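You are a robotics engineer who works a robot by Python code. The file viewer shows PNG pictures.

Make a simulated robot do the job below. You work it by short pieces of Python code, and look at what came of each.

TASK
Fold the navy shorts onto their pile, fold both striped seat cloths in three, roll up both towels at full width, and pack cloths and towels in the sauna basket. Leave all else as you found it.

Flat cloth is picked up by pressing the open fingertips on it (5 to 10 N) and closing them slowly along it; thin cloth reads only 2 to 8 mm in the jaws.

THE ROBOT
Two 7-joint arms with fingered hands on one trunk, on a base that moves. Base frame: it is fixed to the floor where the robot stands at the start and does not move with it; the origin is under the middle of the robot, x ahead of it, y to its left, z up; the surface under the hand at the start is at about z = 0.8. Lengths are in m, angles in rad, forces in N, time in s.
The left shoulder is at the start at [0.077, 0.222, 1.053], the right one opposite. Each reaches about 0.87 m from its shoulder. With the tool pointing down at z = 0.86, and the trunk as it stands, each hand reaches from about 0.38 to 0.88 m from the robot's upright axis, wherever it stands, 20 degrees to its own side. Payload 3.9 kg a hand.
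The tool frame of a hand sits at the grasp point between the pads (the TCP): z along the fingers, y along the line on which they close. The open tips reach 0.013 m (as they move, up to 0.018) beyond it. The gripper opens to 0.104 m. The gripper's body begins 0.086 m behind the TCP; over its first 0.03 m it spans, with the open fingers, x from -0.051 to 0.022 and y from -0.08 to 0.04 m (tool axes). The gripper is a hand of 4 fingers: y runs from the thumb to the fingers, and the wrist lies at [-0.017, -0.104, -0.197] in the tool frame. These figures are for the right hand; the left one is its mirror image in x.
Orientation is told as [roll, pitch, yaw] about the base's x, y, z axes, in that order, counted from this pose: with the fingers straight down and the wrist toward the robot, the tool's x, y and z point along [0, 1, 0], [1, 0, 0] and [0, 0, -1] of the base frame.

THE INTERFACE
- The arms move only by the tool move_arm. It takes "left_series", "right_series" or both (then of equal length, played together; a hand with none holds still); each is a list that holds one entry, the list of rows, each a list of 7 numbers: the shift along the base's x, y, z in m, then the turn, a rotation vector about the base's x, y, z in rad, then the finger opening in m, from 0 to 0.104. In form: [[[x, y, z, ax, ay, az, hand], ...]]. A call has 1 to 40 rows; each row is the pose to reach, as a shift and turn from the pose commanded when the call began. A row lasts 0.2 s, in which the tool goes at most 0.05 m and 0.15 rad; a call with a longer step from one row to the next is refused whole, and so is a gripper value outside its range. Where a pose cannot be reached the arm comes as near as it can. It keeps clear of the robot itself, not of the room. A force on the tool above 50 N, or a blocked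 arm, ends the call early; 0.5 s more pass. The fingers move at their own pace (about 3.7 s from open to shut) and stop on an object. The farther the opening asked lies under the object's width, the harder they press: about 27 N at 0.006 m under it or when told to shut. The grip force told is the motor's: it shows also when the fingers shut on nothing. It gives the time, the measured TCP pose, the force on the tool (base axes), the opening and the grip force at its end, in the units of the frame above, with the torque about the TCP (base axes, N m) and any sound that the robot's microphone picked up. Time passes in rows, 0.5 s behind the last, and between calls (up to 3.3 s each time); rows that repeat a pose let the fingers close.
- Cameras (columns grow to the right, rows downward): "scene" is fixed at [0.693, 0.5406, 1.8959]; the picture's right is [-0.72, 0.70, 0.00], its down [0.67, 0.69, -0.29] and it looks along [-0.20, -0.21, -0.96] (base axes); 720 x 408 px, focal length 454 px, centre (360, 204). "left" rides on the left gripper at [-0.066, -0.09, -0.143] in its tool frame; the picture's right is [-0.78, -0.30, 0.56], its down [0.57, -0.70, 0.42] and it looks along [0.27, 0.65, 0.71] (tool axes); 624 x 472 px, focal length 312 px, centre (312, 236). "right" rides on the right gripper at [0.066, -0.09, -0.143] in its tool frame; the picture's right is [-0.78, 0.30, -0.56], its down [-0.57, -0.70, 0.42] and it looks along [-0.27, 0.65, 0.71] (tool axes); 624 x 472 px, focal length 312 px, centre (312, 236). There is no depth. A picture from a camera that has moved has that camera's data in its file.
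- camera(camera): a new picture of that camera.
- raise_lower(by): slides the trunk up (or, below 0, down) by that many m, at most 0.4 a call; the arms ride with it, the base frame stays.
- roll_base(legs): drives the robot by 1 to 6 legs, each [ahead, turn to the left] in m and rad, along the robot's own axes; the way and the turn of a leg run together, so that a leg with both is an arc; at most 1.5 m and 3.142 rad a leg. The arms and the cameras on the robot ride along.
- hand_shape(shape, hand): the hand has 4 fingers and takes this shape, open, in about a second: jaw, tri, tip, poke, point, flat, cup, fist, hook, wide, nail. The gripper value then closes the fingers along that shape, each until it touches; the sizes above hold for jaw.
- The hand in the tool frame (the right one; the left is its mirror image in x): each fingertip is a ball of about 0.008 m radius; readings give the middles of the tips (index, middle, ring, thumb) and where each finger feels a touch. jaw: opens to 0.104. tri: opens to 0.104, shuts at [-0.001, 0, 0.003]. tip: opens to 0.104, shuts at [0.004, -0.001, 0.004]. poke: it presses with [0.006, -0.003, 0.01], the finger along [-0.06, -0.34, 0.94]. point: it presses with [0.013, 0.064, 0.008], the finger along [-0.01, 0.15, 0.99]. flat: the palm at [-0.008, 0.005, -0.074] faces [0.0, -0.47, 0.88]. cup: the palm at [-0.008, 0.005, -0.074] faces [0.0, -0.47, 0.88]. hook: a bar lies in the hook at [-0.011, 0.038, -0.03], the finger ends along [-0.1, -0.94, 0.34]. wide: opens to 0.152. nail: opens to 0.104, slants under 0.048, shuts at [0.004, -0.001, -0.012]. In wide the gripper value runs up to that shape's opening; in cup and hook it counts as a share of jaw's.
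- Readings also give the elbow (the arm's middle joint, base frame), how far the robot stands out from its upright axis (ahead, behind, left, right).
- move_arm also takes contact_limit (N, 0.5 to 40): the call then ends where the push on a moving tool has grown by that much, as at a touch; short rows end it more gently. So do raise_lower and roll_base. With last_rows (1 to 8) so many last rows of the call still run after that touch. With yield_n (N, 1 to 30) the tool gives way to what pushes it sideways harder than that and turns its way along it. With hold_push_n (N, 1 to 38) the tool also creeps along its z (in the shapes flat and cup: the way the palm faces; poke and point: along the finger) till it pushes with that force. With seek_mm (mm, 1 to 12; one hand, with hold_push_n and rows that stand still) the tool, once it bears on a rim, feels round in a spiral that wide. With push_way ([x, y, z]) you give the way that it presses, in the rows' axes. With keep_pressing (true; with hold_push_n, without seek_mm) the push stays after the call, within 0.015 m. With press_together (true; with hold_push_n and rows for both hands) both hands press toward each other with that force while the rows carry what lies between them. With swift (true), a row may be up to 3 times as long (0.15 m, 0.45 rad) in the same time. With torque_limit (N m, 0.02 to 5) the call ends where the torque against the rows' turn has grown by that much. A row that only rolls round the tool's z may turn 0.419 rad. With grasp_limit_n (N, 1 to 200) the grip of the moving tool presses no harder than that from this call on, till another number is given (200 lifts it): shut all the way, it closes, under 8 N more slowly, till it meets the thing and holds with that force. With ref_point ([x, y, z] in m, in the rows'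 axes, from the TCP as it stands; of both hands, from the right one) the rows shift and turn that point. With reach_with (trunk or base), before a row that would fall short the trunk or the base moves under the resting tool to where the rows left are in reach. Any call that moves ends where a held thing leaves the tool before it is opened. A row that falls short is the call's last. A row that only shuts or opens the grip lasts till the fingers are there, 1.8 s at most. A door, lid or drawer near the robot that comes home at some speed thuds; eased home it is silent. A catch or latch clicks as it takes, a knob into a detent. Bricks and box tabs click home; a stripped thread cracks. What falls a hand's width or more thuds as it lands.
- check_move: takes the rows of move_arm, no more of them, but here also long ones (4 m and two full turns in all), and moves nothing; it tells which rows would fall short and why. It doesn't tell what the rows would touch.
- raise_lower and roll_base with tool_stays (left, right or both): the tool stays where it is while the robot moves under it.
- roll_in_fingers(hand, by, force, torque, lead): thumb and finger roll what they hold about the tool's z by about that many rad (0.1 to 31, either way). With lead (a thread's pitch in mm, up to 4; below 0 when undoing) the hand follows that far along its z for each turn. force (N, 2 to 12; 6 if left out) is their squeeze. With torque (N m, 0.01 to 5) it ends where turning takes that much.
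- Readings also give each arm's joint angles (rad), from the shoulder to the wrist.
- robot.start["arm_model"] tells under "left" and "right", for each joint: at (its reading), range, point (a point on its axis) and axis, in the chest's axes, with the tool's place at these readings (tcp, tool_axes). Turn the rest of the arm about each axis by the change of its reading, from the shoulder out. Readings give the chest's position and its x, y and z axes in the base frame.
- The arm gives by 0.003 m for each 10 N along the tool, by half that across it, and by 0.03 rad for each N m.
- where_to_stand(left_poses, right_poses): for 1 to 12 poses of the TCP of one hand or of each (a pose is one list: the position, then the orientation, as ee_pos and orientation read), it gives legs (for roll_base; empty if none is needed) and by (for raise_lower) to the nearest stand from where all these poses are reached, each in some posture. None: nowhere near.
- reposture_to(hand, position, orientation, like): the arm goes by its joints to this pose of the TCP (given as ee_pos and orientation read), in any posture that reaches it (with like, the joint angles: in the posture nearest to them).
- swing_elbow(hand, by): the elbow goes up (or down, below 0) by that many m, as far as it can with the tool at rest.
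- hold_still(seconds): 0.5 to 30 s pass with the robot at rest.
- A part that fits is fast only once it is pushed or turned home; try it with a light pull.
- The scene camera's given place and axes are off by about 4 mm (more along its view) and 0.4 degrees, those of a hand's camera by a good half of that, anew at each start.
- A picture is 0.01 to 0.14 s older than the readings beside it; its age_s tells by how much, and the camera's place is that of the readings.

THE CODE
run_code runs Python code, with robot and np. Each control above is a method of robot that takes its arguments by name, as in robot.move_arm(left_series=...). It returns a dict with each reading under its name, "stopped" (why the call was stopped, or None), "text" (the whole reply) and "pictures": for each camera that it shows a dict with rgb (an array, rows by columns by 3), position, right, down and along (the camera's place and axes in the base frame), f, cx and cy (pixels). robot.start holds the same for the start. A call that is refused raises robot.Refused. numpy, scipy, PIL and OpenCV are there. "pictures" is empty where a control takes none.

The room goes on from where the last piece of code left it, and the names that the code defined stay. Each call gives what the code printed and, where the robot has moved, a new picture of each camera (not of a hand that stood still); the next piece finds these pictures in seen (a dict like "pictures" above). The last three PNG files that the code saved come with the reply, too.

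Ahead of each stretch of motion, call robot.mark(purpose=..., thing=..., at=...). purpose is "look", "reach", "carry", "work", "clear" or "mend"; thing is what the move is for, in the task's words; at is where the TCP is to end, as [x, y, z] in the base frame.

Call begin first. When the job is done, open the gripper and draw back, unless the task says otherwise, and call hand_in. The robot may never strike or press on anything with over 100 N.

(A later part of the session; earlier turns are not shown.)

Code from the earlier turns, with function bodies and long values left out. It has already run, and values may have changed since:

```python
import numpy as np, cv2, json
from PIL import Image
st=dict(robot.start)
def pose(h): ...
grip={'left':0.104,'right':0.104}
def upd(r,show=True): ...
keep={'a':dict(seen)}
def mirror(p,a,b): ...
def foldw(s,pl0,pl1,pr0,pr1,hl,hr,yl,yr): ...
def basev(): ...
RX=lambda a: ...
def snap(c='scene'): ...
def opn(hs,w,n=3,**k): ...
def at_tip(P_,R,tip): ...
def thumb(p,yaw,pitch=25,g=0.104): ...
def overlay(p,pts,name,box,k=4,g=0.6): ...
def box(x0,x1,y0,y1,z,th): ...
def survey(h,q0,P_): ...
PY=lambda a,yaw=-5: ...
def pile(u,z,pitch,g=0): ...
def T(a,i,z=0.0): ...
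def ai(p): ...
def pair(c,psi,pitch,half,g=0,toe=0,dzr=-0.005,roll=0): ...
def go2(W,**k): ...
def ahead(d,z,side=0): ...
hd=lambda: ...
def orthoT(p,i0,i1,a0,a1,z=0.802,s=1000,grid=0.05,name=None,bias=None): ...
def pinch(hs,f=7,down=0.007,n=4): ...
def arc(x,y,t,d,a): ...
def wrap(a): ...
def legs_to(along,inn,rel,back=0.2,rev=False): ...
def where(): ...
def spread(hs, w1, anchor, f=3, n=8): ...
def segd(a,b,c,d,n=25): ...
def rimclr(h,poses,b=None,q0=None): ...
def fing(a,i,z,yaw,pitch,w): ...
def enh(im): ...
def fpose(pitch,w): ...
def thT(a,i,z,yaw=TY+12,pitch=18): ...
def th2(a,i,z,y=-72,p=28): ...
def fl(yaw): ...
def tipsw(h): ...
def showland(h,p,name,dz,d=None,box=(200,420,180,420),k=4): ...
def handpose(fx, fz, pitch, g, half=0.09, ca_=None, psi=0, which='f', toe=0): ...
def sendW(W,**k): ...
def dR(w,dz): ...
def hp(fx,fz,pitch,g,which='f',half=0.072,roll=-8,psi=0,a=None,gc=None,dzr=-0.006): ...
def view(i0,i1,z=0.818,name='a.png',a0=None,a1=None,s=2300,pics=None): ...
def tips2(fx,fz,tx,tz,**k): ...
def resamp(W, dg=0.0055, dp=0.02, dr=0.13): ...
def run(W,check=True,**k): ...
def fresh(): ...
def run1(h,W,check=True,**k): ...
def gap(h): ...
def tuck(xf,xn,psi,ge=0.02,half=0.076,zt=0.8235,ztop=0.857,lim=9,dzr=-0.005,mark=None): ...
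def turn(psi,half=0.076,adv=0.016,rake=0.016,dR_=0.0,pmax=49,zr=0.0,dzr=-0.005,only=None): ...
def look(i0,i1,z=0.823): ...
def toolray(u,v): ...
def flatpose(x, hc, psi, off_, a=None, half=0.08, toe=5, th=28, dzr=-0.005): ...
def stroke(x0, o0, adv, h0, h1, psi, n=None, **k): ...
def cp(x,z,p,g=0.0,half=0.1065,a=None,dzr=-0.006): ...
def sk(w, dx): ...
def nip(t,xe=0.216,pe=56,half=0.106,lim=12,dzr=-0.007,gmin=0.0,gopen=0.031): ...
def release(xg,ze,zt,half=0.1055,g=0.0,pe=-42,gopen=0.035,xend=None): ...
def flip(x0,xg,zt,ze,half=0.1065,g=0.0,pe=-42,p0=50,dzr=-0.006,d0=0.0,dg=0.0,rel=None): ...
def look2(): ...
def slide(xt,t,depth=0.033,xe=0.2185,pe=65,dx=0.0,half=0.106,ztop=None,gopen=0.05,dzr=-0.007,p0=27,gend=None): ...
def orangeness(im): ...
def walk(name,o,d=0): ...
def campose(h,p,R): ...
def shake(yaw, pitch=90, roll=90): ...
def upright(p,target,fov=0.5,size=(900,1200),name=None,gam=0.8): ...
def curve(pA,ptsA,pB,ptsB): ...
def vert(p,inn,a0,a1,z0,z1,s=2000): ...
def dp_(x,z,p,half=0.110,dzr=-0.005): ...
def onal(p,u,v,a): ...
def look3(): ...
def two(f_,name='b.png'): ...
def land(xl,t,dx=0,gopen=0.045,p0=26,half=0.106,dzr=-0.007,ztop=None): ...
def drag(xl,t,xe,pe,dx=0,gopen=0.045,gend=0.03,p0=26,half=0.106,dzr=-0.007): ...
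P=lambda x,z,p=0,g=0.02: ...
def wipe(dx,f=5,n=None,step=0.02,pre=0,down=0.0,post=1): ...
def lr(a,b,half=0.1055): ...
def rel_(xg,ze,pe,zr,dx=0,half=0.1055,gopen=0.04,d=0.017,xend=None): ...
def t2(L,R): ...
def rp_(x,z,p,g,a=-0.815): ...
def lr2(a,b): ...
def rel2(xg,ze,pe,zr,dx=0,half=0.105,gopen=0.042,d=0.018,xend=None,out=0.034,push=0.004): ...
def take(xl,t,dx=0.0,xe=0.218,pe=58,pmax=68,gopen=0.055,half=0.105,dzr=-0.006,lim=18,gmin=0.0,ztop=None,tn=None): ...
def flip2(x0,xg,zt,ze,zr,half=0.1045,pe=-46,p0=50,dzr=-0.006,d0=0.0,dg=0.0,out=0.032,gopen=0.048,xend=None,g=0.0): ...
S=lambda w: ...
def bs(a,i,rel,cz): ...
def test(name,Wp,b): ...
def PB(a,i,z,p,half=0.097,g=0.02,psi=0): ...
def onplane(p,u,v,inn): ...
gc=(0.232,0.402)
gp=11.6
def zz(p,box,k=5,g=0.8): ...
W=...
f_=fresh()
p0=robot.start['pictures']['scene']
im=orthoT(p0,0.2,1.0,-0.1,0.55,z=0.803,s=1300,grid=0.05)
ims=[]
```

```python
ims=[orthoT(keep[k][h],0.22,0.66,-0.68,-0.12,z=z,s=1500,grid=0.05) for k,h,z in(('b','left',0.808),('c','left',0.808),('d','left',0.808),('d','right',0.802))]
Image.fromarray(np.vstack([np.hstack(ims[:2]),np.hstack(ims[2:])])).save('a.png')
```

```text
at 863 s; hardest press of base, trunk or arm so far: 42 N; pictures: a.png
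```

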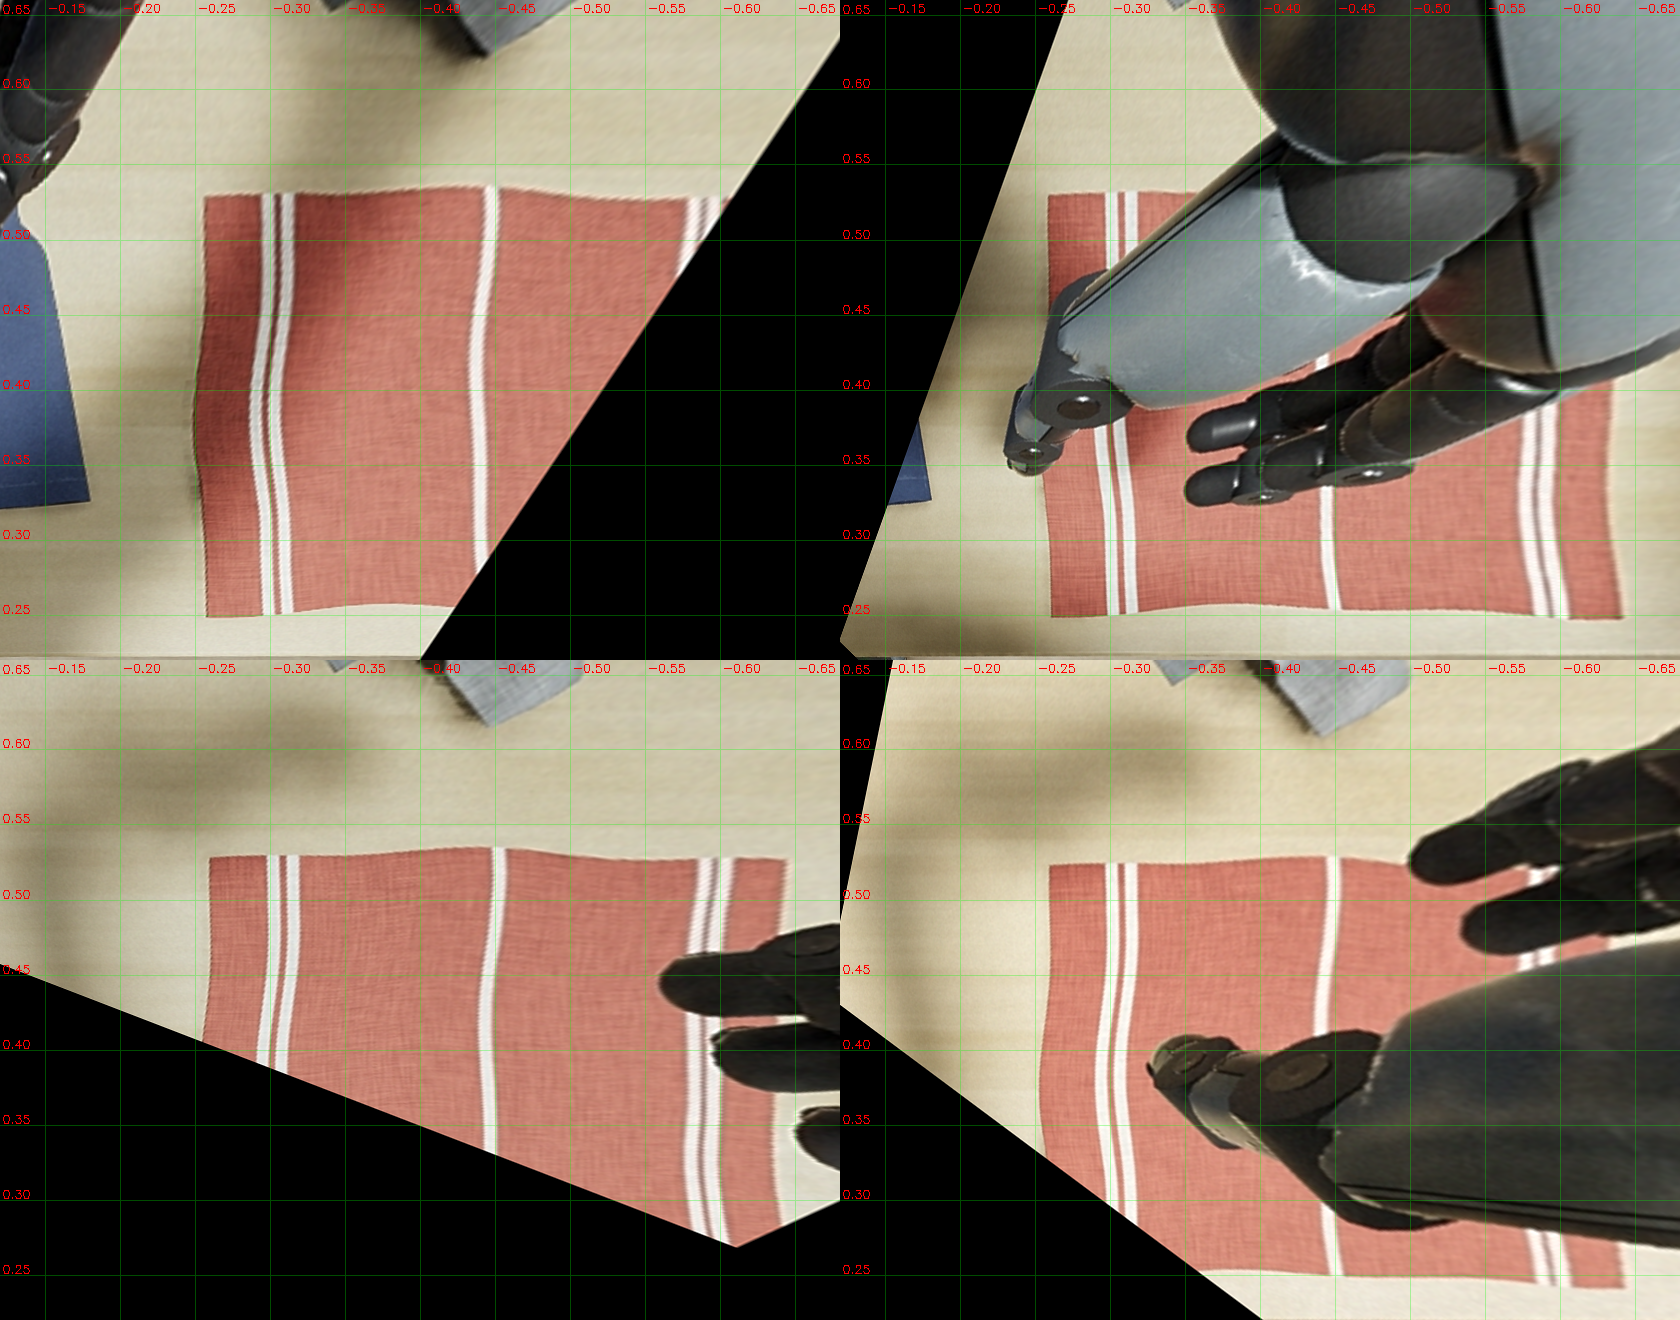

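```python
gc=(0.2305,0.390);gp=10.3
W=[PB(gc[0],gc[1]+0.002,0.86,0,half=0.102,psi=gp,g=0.031),PB(gc[0],gc[1],0.833,0,half=0.101,psi=gp,g=0.031)]
r=go2(W,step=0.02,check=True,grasp_limit_n=200);where()
f_=fresh()
showland('left',f_['left'],'l.png',0.812);showland('right',f_['right'],'r.png',0.806)
Image.fromarray(np.hstack([np.array(Image.open('l.png')),np.array(Image.open('r.png'))])).save('a.png')
```

```text
t 863.8 stopped: None base [-0.059, 0.3288, -0.089] chest z 1.1916
  left [0.4187, 0.2675, 0.8333] [0. 0. 1.] F [-0.1, -0.1, 0.5] w 0.0317 g 0.1
  right [0.4239, 0.0656, 0.8262] [0. 0. 1.] F [0.6, 0.8, 0.1] w 0.0298 g 0.0
base [ 0.316 -0.11 ] rel 3.9 chest 1.1916 elbows [0.659 0.162 1.022] [-0.16   0.113  1.16 ]
left [0.325 0.398 0.829]
left [0.344 0.394 0.829]
left [0.365 0.389 0.832]
left [0.326 0.348 0.83 ]
right [0.145 0.43  0.823]
right [0.124 0.434 0.822]
right [0.104 0.438 0.826]
right [0.127 0.385 0.823]
at 864 s; hardest press of base, trunk or arm so far: 42 N; pictures: scene, right, left, l.png, r.png, a.png
```

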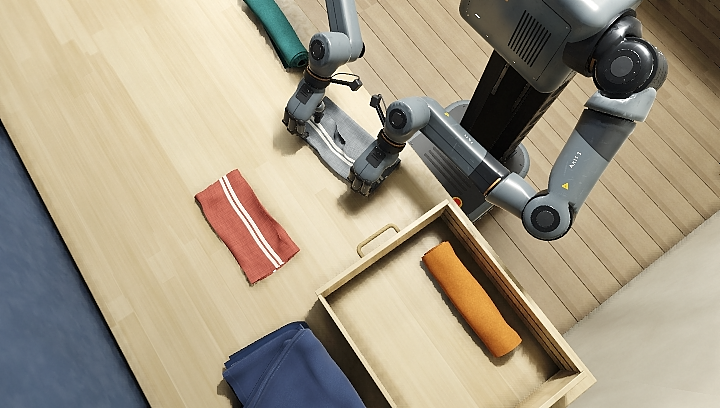

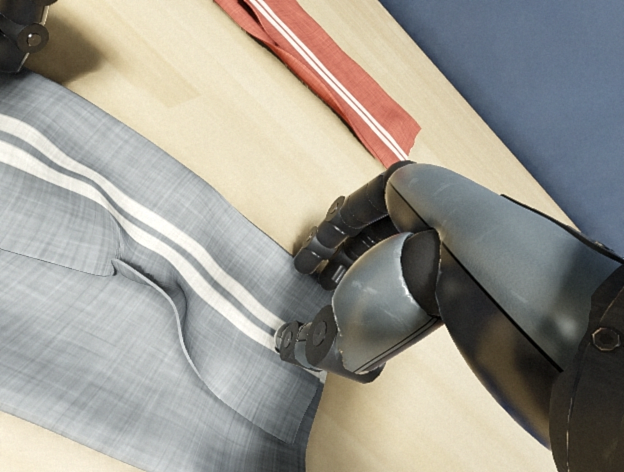

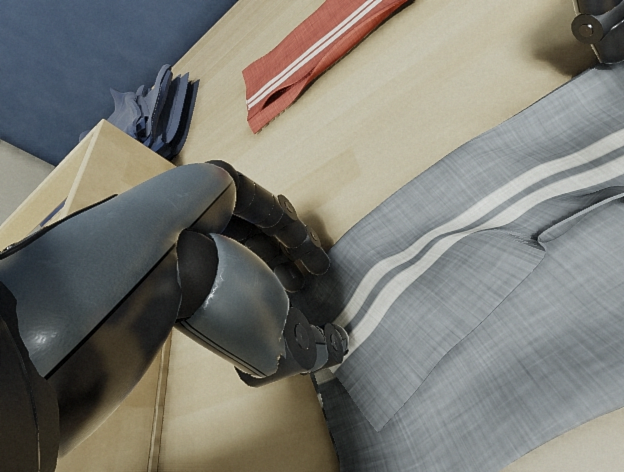

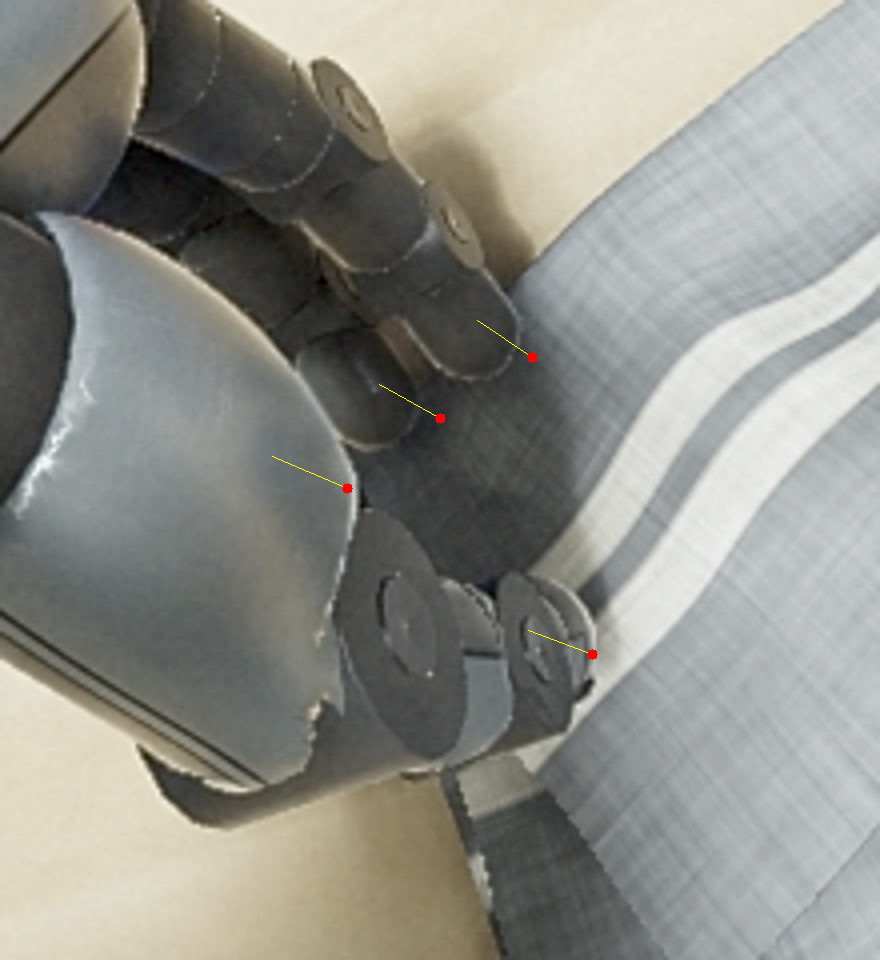

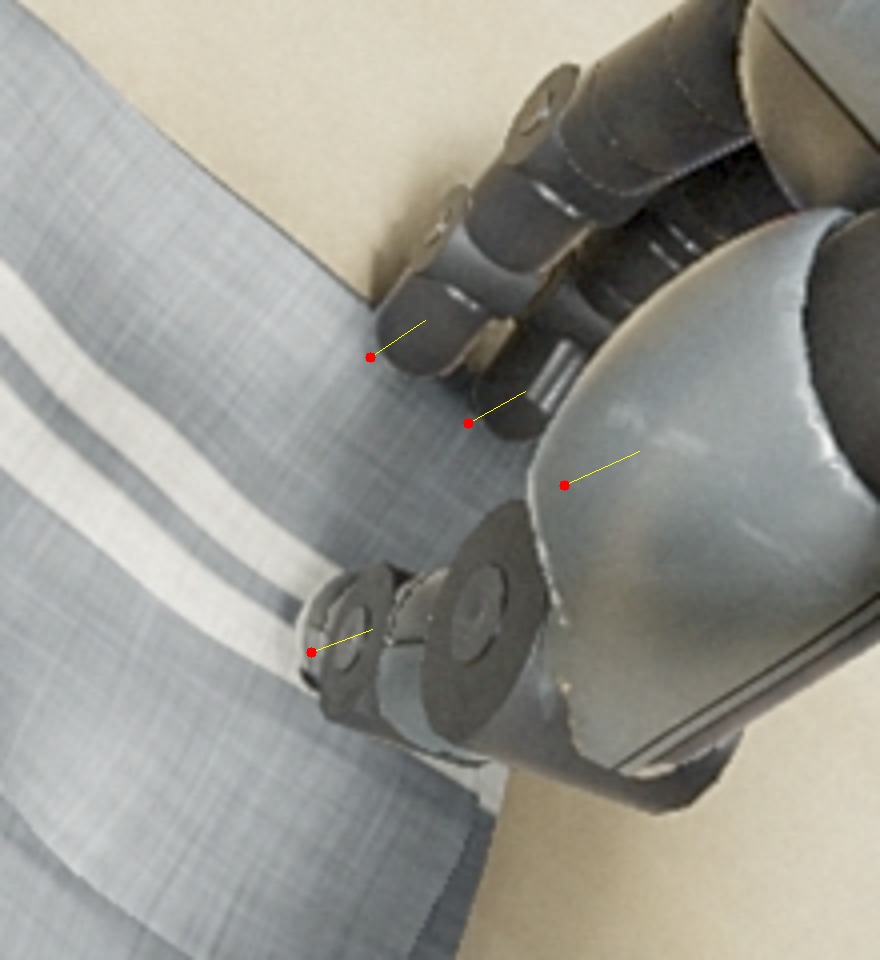

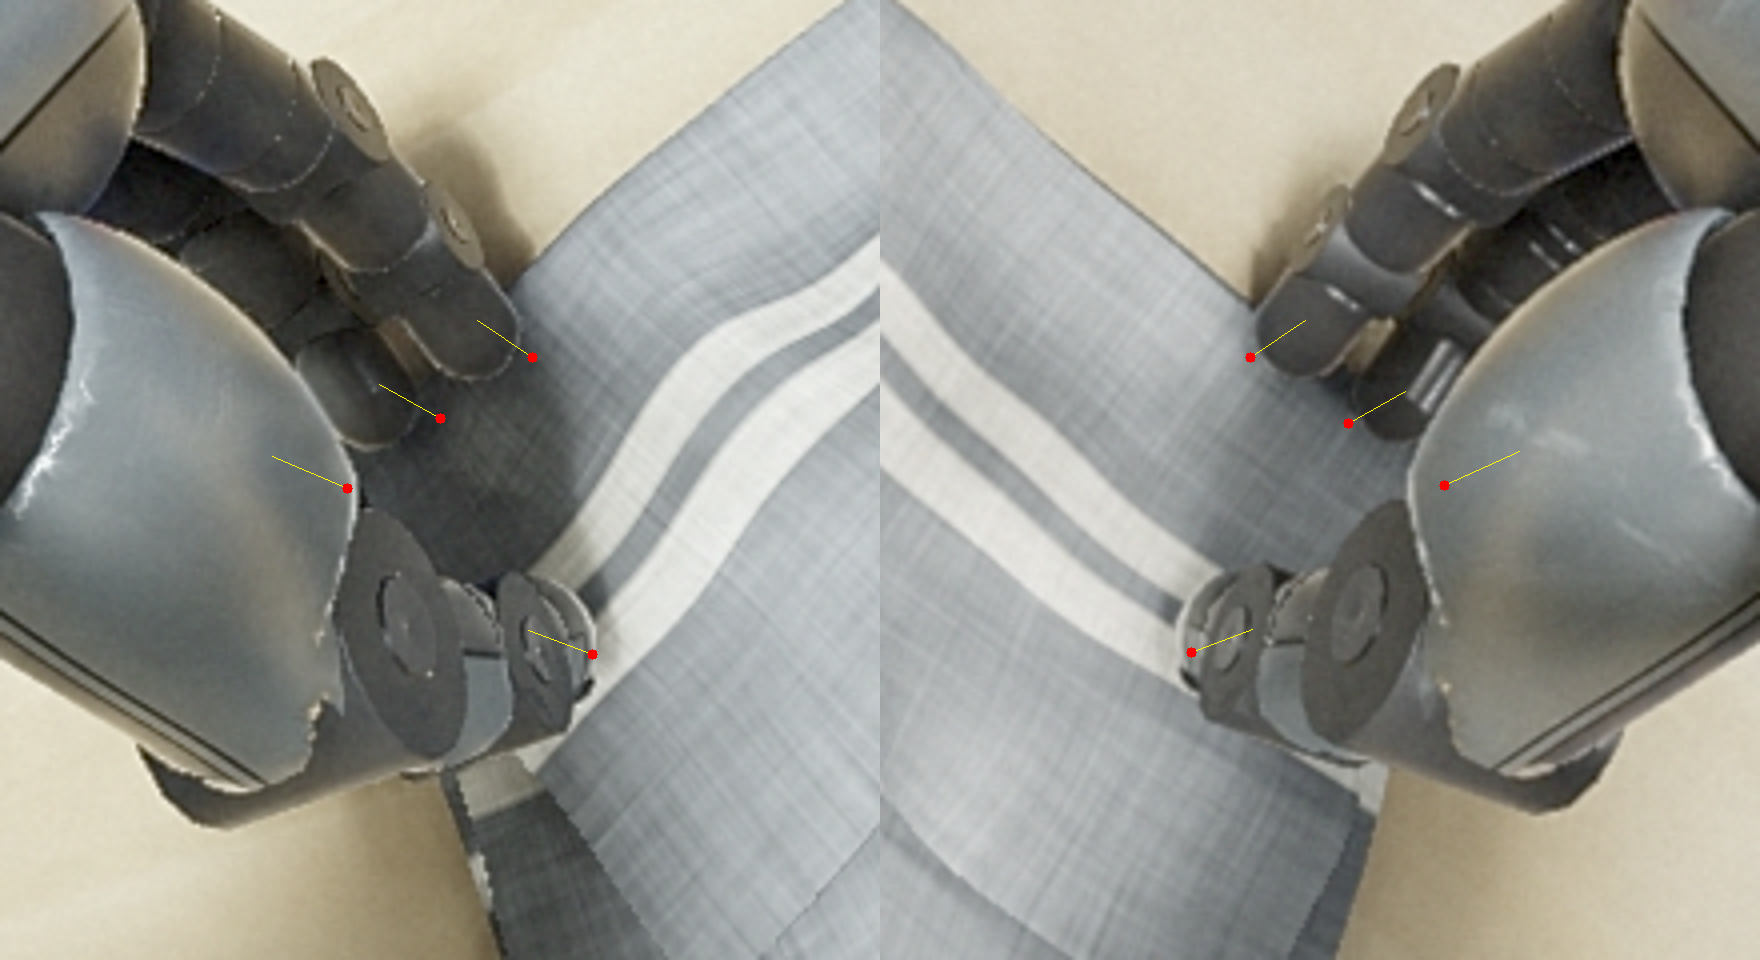

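```python
ok=pinch(['left','right'],f=7,down=0.011);print(ok,[round(gap(h),4) for h in('left','right')],ai(pose('left')[0]),ai(pose('right')[0]))
f_=fresh();two(f_,'b.png')
```

```text
t 865.5 stopped: None base [-0.059, 0.3288, -0.089] chest z 1.1917
  left [0.4181, 0.2674, 0.8177] [ 0. -0.  1.] F [0.0, 1.0, 7.3] w 0.0307 g 0.2
  right [0.4246, 0.0659, 0.8126] [ 0. -0.  1.] F [0.3, -0.9, 7.5] w 0.0313 g 0.1
t 867.8 stopped: None base [-0.0591, 0.3288, -0.09] chest z 1.1917
  left [0.4185, 0.2674, 0.8174] [-0. -1.  1.] F [0.7, -1.1, 7.6] w 0.0059 g 27.0
  right [0.4254, 0.0665, 0.8123] [ 0. -1.  2.] F [1.2, 0.0, 8.5] w 0.009 g 26.9
True [-0.0003, -0.0017] [0.329 0.372 0.817] [0.132 0.41  0.812]
at 868 s; hardest press of base, trunk or arm so far: 42 N; pictures: scene, right, left, b.png
```

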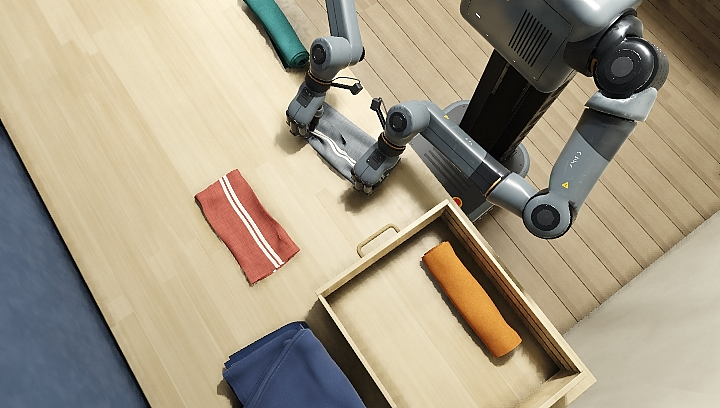

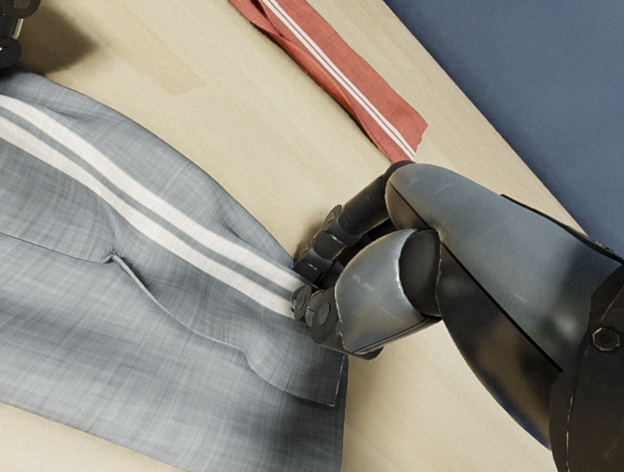

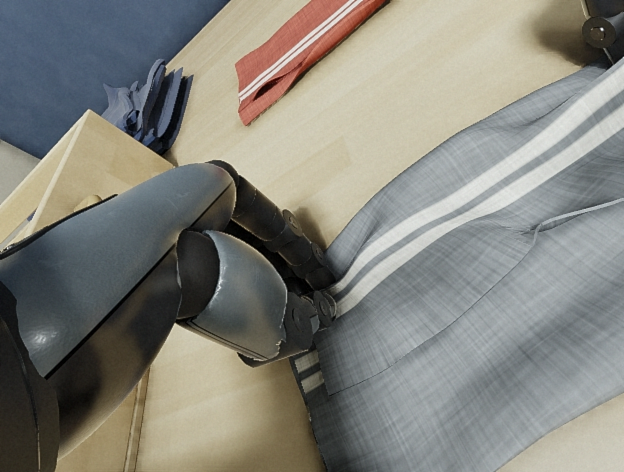

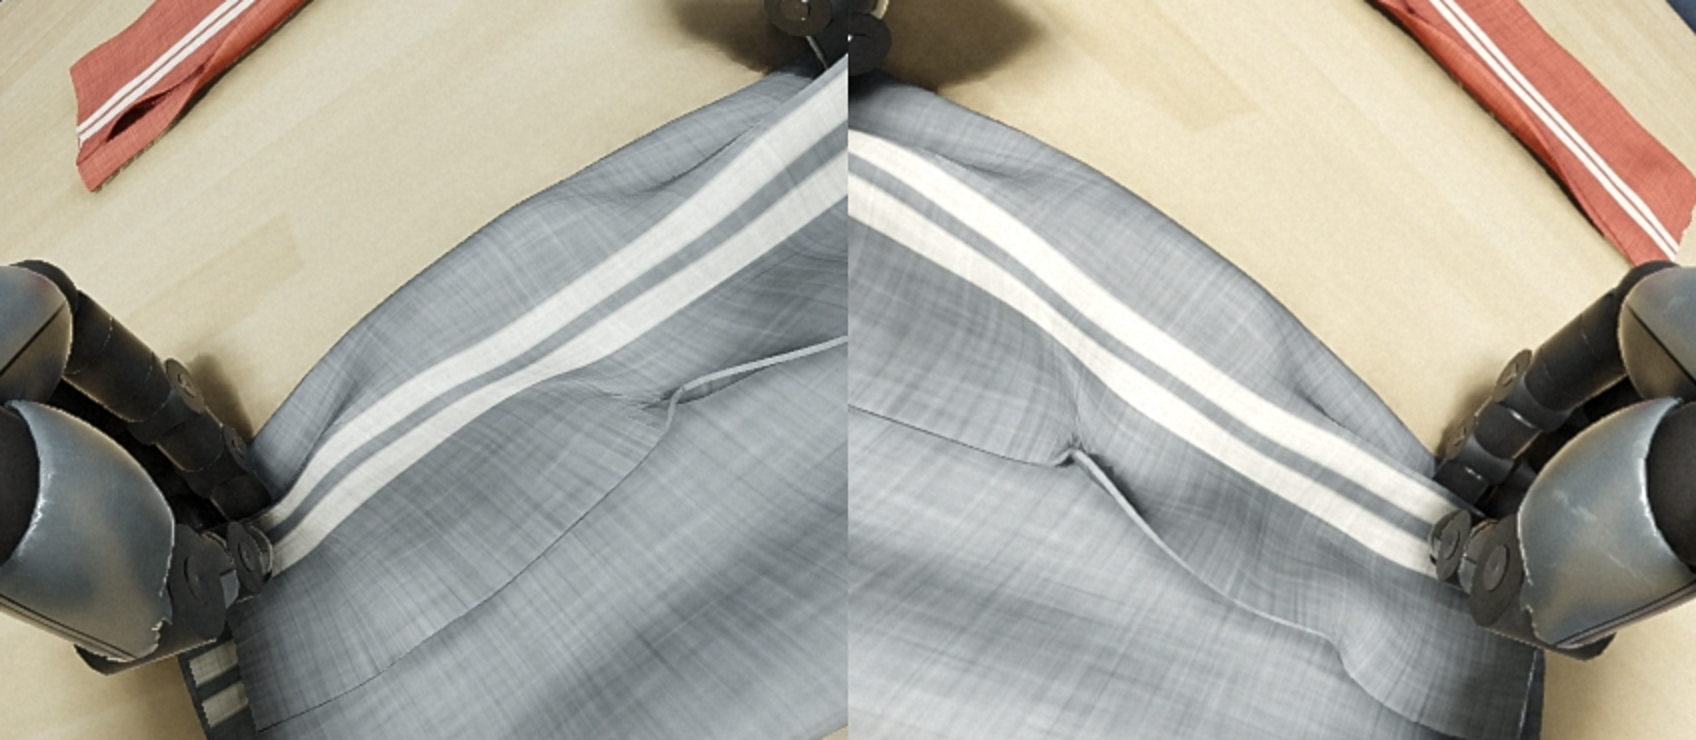

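```python
ims=[orthoT(f_[h],0.24,0.48,0.05,0.40,z=z,s=2500,grid=0.02) for h,z in(('left',0.813),('right',0.807))]
Image.fromarray(np.hstack(ims)).save('a.png')
Image.fromarray(np.hstack([zz(f_['left'],(250,420,210,472),4,0.6),zz(f_['right'],(220,390,210,472),4,0.6)])).save('b.png')
for h in('left','right'):print(h,st[h+'_fingertips'],[k for k in st if h in k and 'touch' in k],st.get(h+'_fingers touch'))
print(st['text'])
```

```text
left [[-0.0085, 0.0103, 0.0037], [0.0111, 0.0118, 0.0039], [0.0298, 0.0068, 0.0014], [-0.0019, -0.0057, 0.0001]] ['left_touch'] None
right [[0.008, 0.0122, 0.0044], [-0.0106, 0.0141, 0.0037], [-0.03, 0.0074, -0.0002], [0.0014, -0.0022, -0.001]] ['right_touch'] None
time_s: 867.8
left_ee_pos: [0.4185, 0.2674, 0.8174]
left_orientation: [-0.004, -0.009, 0.024]
left_force: [0.7, -1.1, 7.6]
left_mean force: [0.73, -0.74, 6.53]
left_moment: [0.04, -0.03, 0.01]
left_gripper_width: 0.0059
left_grip_force: 27.0
left_shape: jaw
left_fingertips: [[-0.0085, 0.0103, 0.0037], [0.0111, 0.0118, 0.0039], [0.0298, 0.0068, 0.0014], [-0.0019, -0.0057, 0.0001]]
left_joint angles: [0.764, 0.557, -1.36, 1.96, 0.188, -1.562, 1.667]
left_elbow: [0.258, 0.6258, 1.017]
right_ee_pos: [0.4254, 0.0665, 0.8123]
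right_orientation: [0.002, -0.009, 0.028]
right_force: [1.2, 0.0, 8.5]
right_mean force: [1.57, 0.15, 6.87]
right_moment: [-0.11, -0.1, 0.02]
right_gripper_width: 0.009
right_grip_force: 26.9
right_shape: jaw
right_fingertips: [[0.008, 0.0122, 0.0044], [-0.0106, 0.0141, 0.0037], [-0.03, 0.0074, -0.0002], [0.0014, -0.0022, -0.001]]
right_joint angles: [0.677, 1.368, -1.351, 2.159, 0.29, -0.806, 1.417]
right_elbow: [0.0892, -0.1739, 1.1482]
left joints allow a turn about the tool's z of: [1.571, -0.698]
right joints allow a turn about the tool's z of: [0.873, -0.698]
trunk travel left (down, up): [-0.645, 0.295]
robot x, y, heading: [-0.0591, 0.3288, -0.09]
stands out: [0.56, 0.24, 0.38, 0.56]
chest position: [-0.0587, 0.329, 1.1917]
chest axes: [[0.996, -0.0898, 0.0013], [0.0898, 0.996, -0.0002], [-0.0013, 0.0003, 1.0]]
hardest press of base, trunk or arm so far: 42 N
stops so far: 1
at 868 s; hardest press of base, trunk or arm so far: 42 N; pictures: a.png, b.png
```

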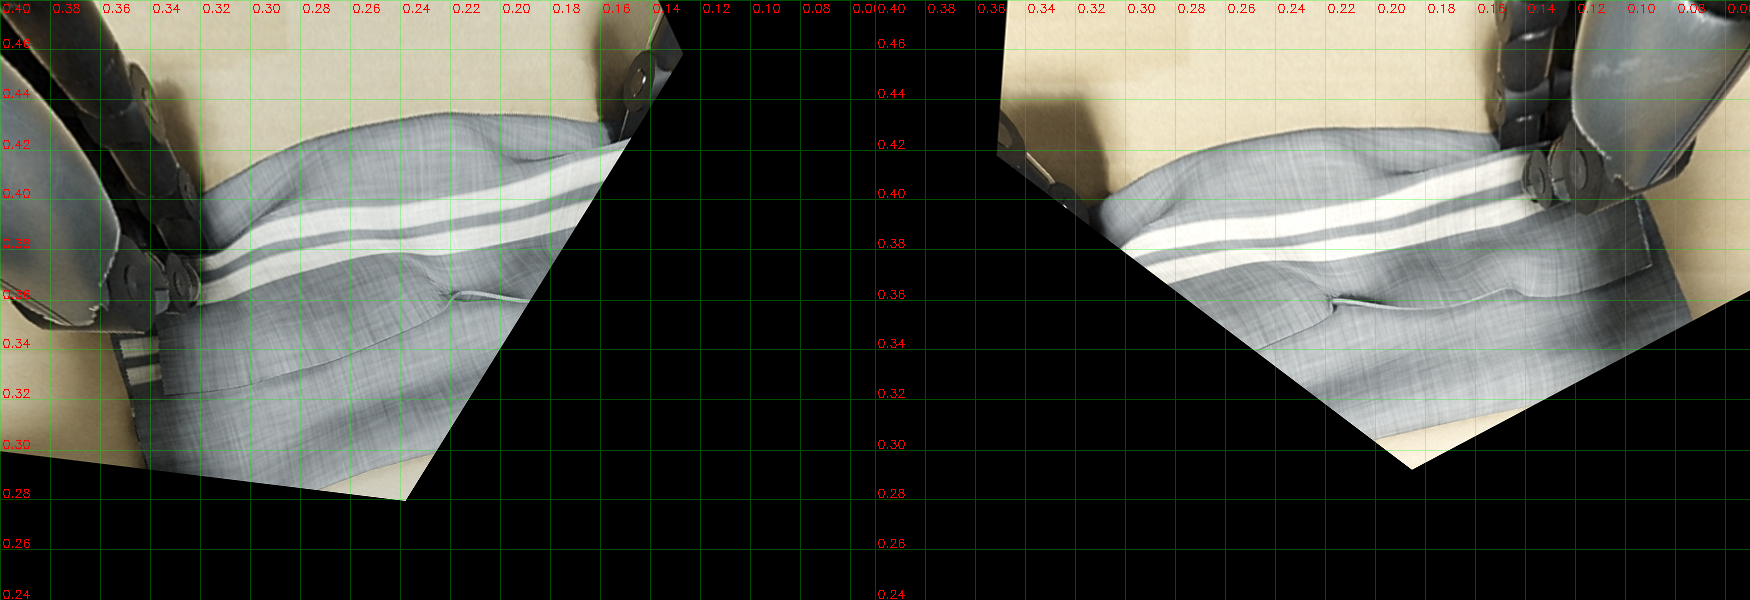

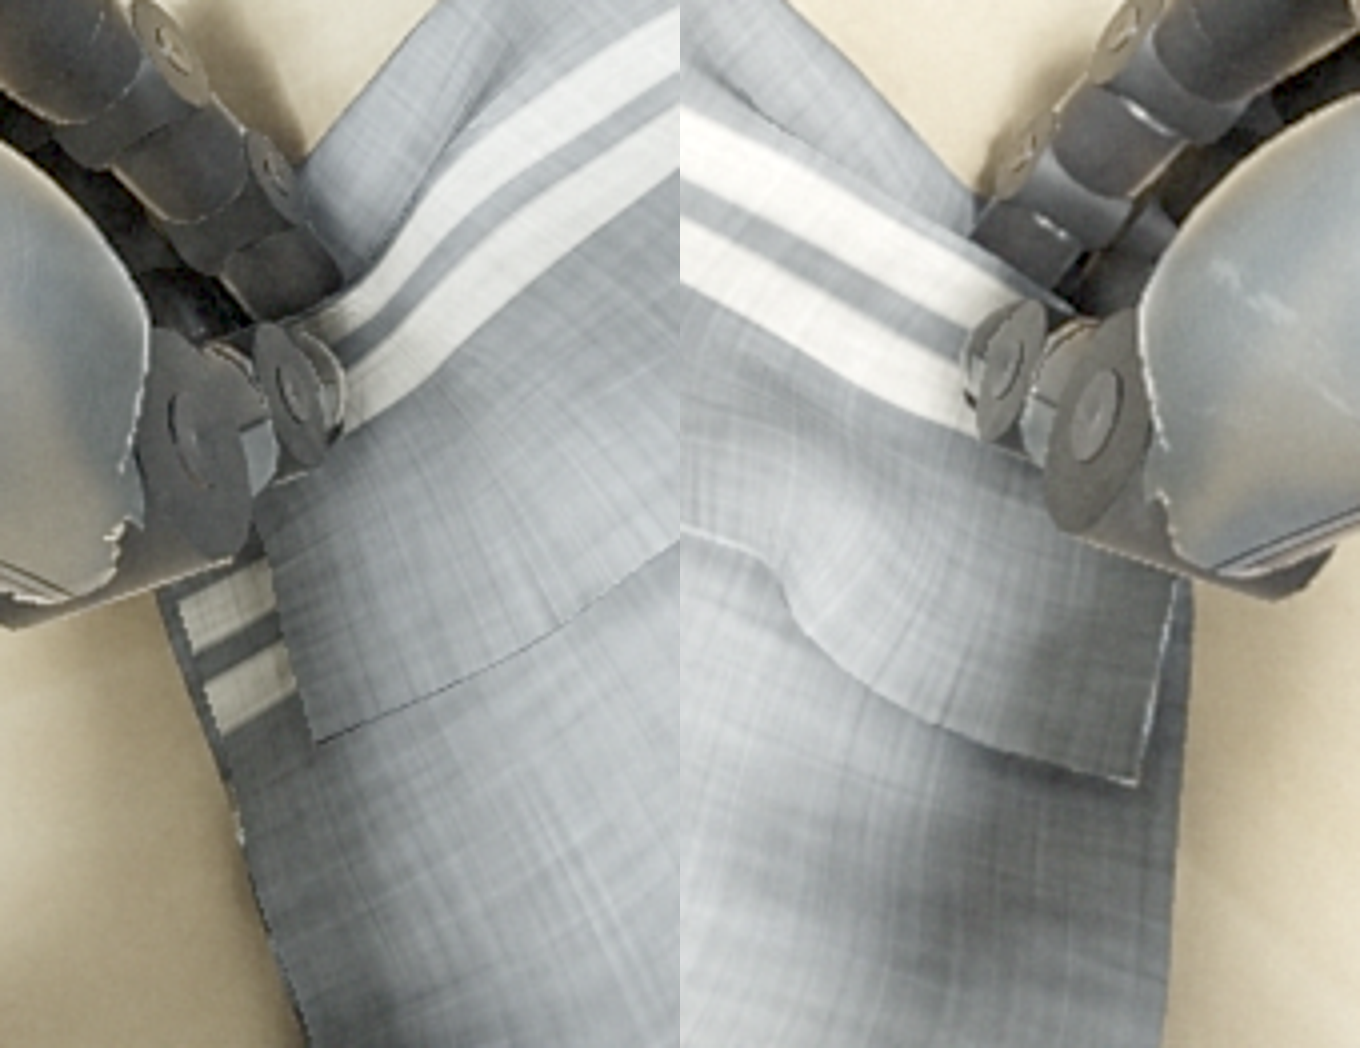

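```python
robot.mark(purpose='mend',thing='grey seat cloth',at=[float(x) for x in pose('left')[0]-0.018*pose('left')[1][:,1]])
kw={};n=8
for h,s in(('left',1),('right',-1)):
    y=pose(h)[1][:,1].copy();y[2]=0;y/=np.linalg.norm(y);lft=np.array([-y[1],y[0],0])
    d=-0.018*y+0.0025*s*lft
    rows=[[*map(float,d*(i+1)/n),0,0,0,float(0.007+(0.031-0.007)*(i+1)/n)] for i in range(n)];rows+=[rows[-1]]*2
    kw[h+'_series']=[rows]
r=upd(robot.move_arm(**kw,hold_push_n=3));grip['left']=grip['right']=0.031
f_=fresh();two(f_,'b.png')
ims=[orthoT(f_[h],0.24,0.48,0.05,0.40,z=z,s=2500,grid=0.02) for h,z in(('left',0.813),('right',0.807))]
Image.fromarray(np.hstack(ims)).save('a.png')
```

```text
t 870.3 stopped: None base [-0.0591, 0.3288, -0.09] chest z 1.1916
  left [0.4005, 0.2697, 0.8166] [0. 0. 1.] F [0.0, -0.3, 0.8] w 0.0176 g 4.4
  right [0.4059, 0.0627, 0.8119] [0. 0. 1.] F [0.9, 0.9, 0.3] w 0.0212 g 6.7
at 871 s; hardest press of base, trunk or arm so far: 42 N; pictures: scene, right, left, b.png, a.png
```

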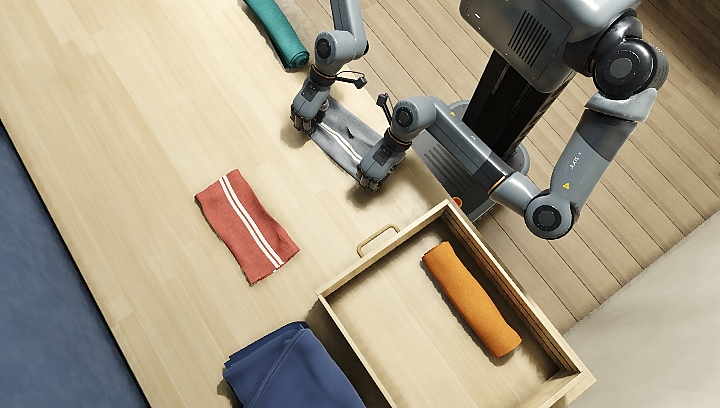

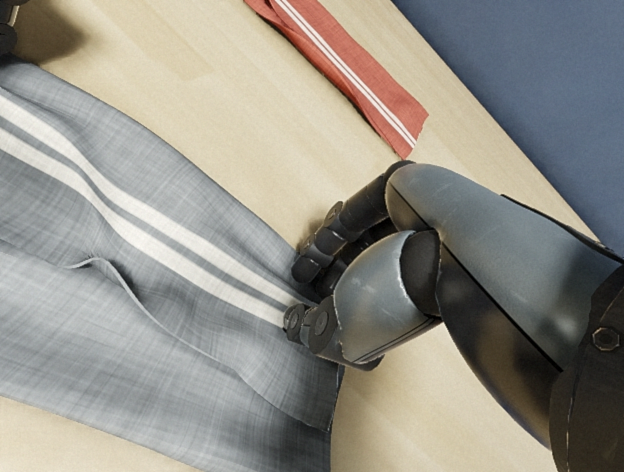

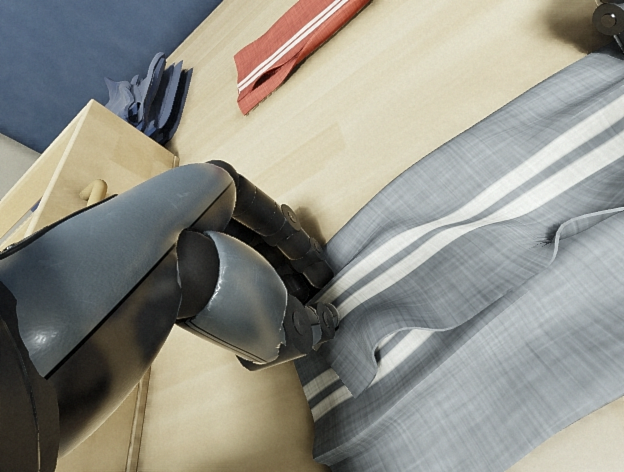

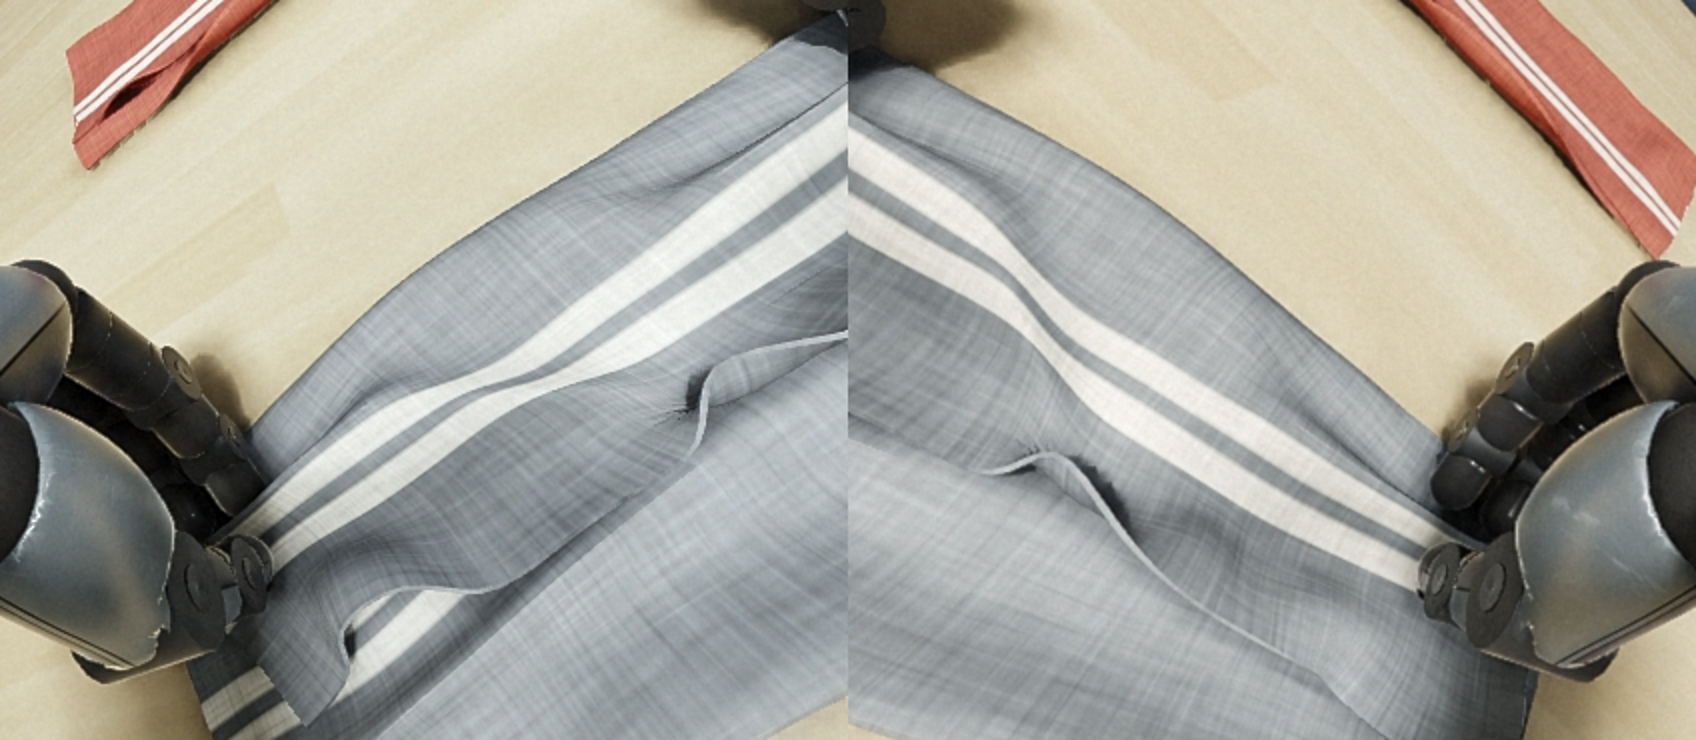

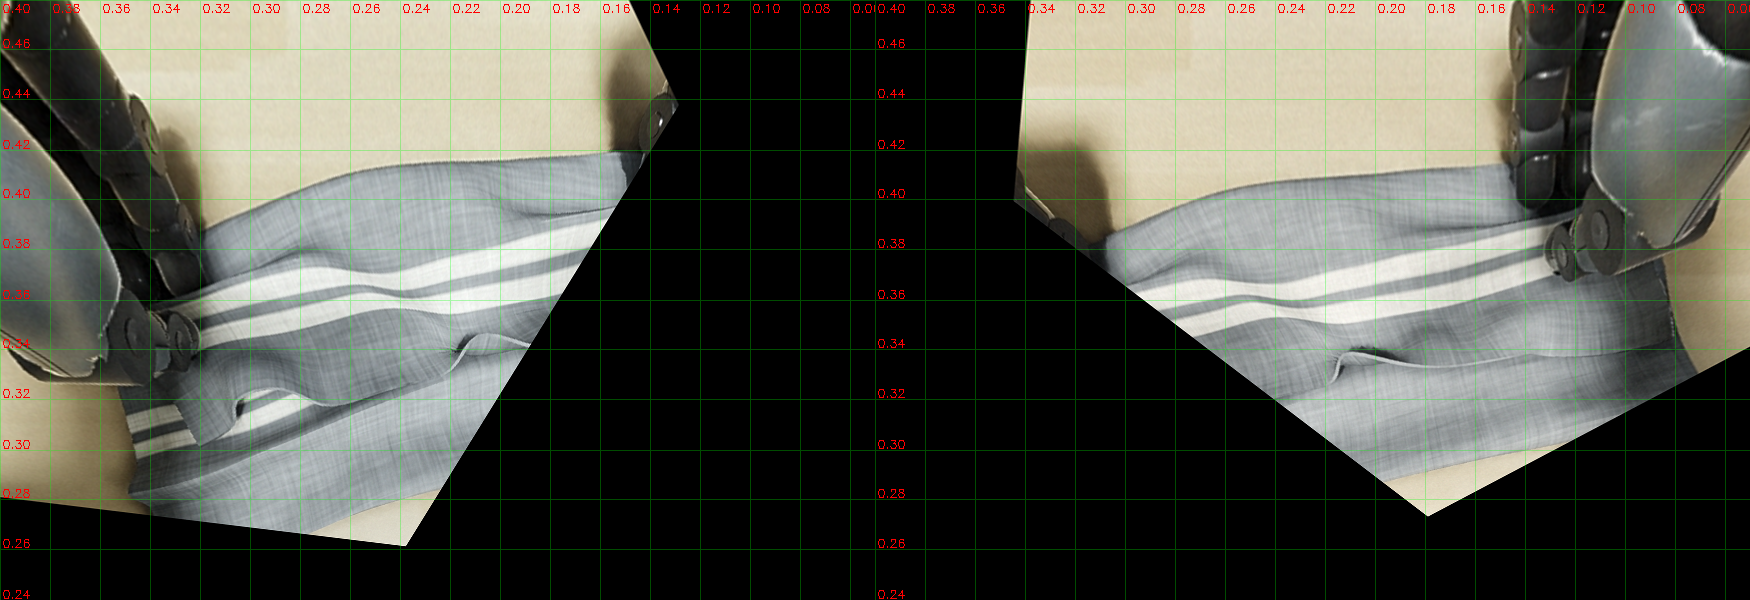

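```python
r=robot.camera(camera='left');print(r['text'])
f_=fresh()
Image.fromarray(np.hstack([zz(f_['left'],(250,450,210,472),4,0.6),zz(f_['right'],(190,390,210,472),4,0.6)])).save('b.png')
im=orthoT(f_['scene'],0.20,0.50,0.03,0.42,z=0.808,s=3000,grid=0.05);Image.fromarray(im).save('a.png')
```

```text
taken
at 871 s; hardest press of base, trunk or arm so far: 42 N; pictures: b.png, a.png
```

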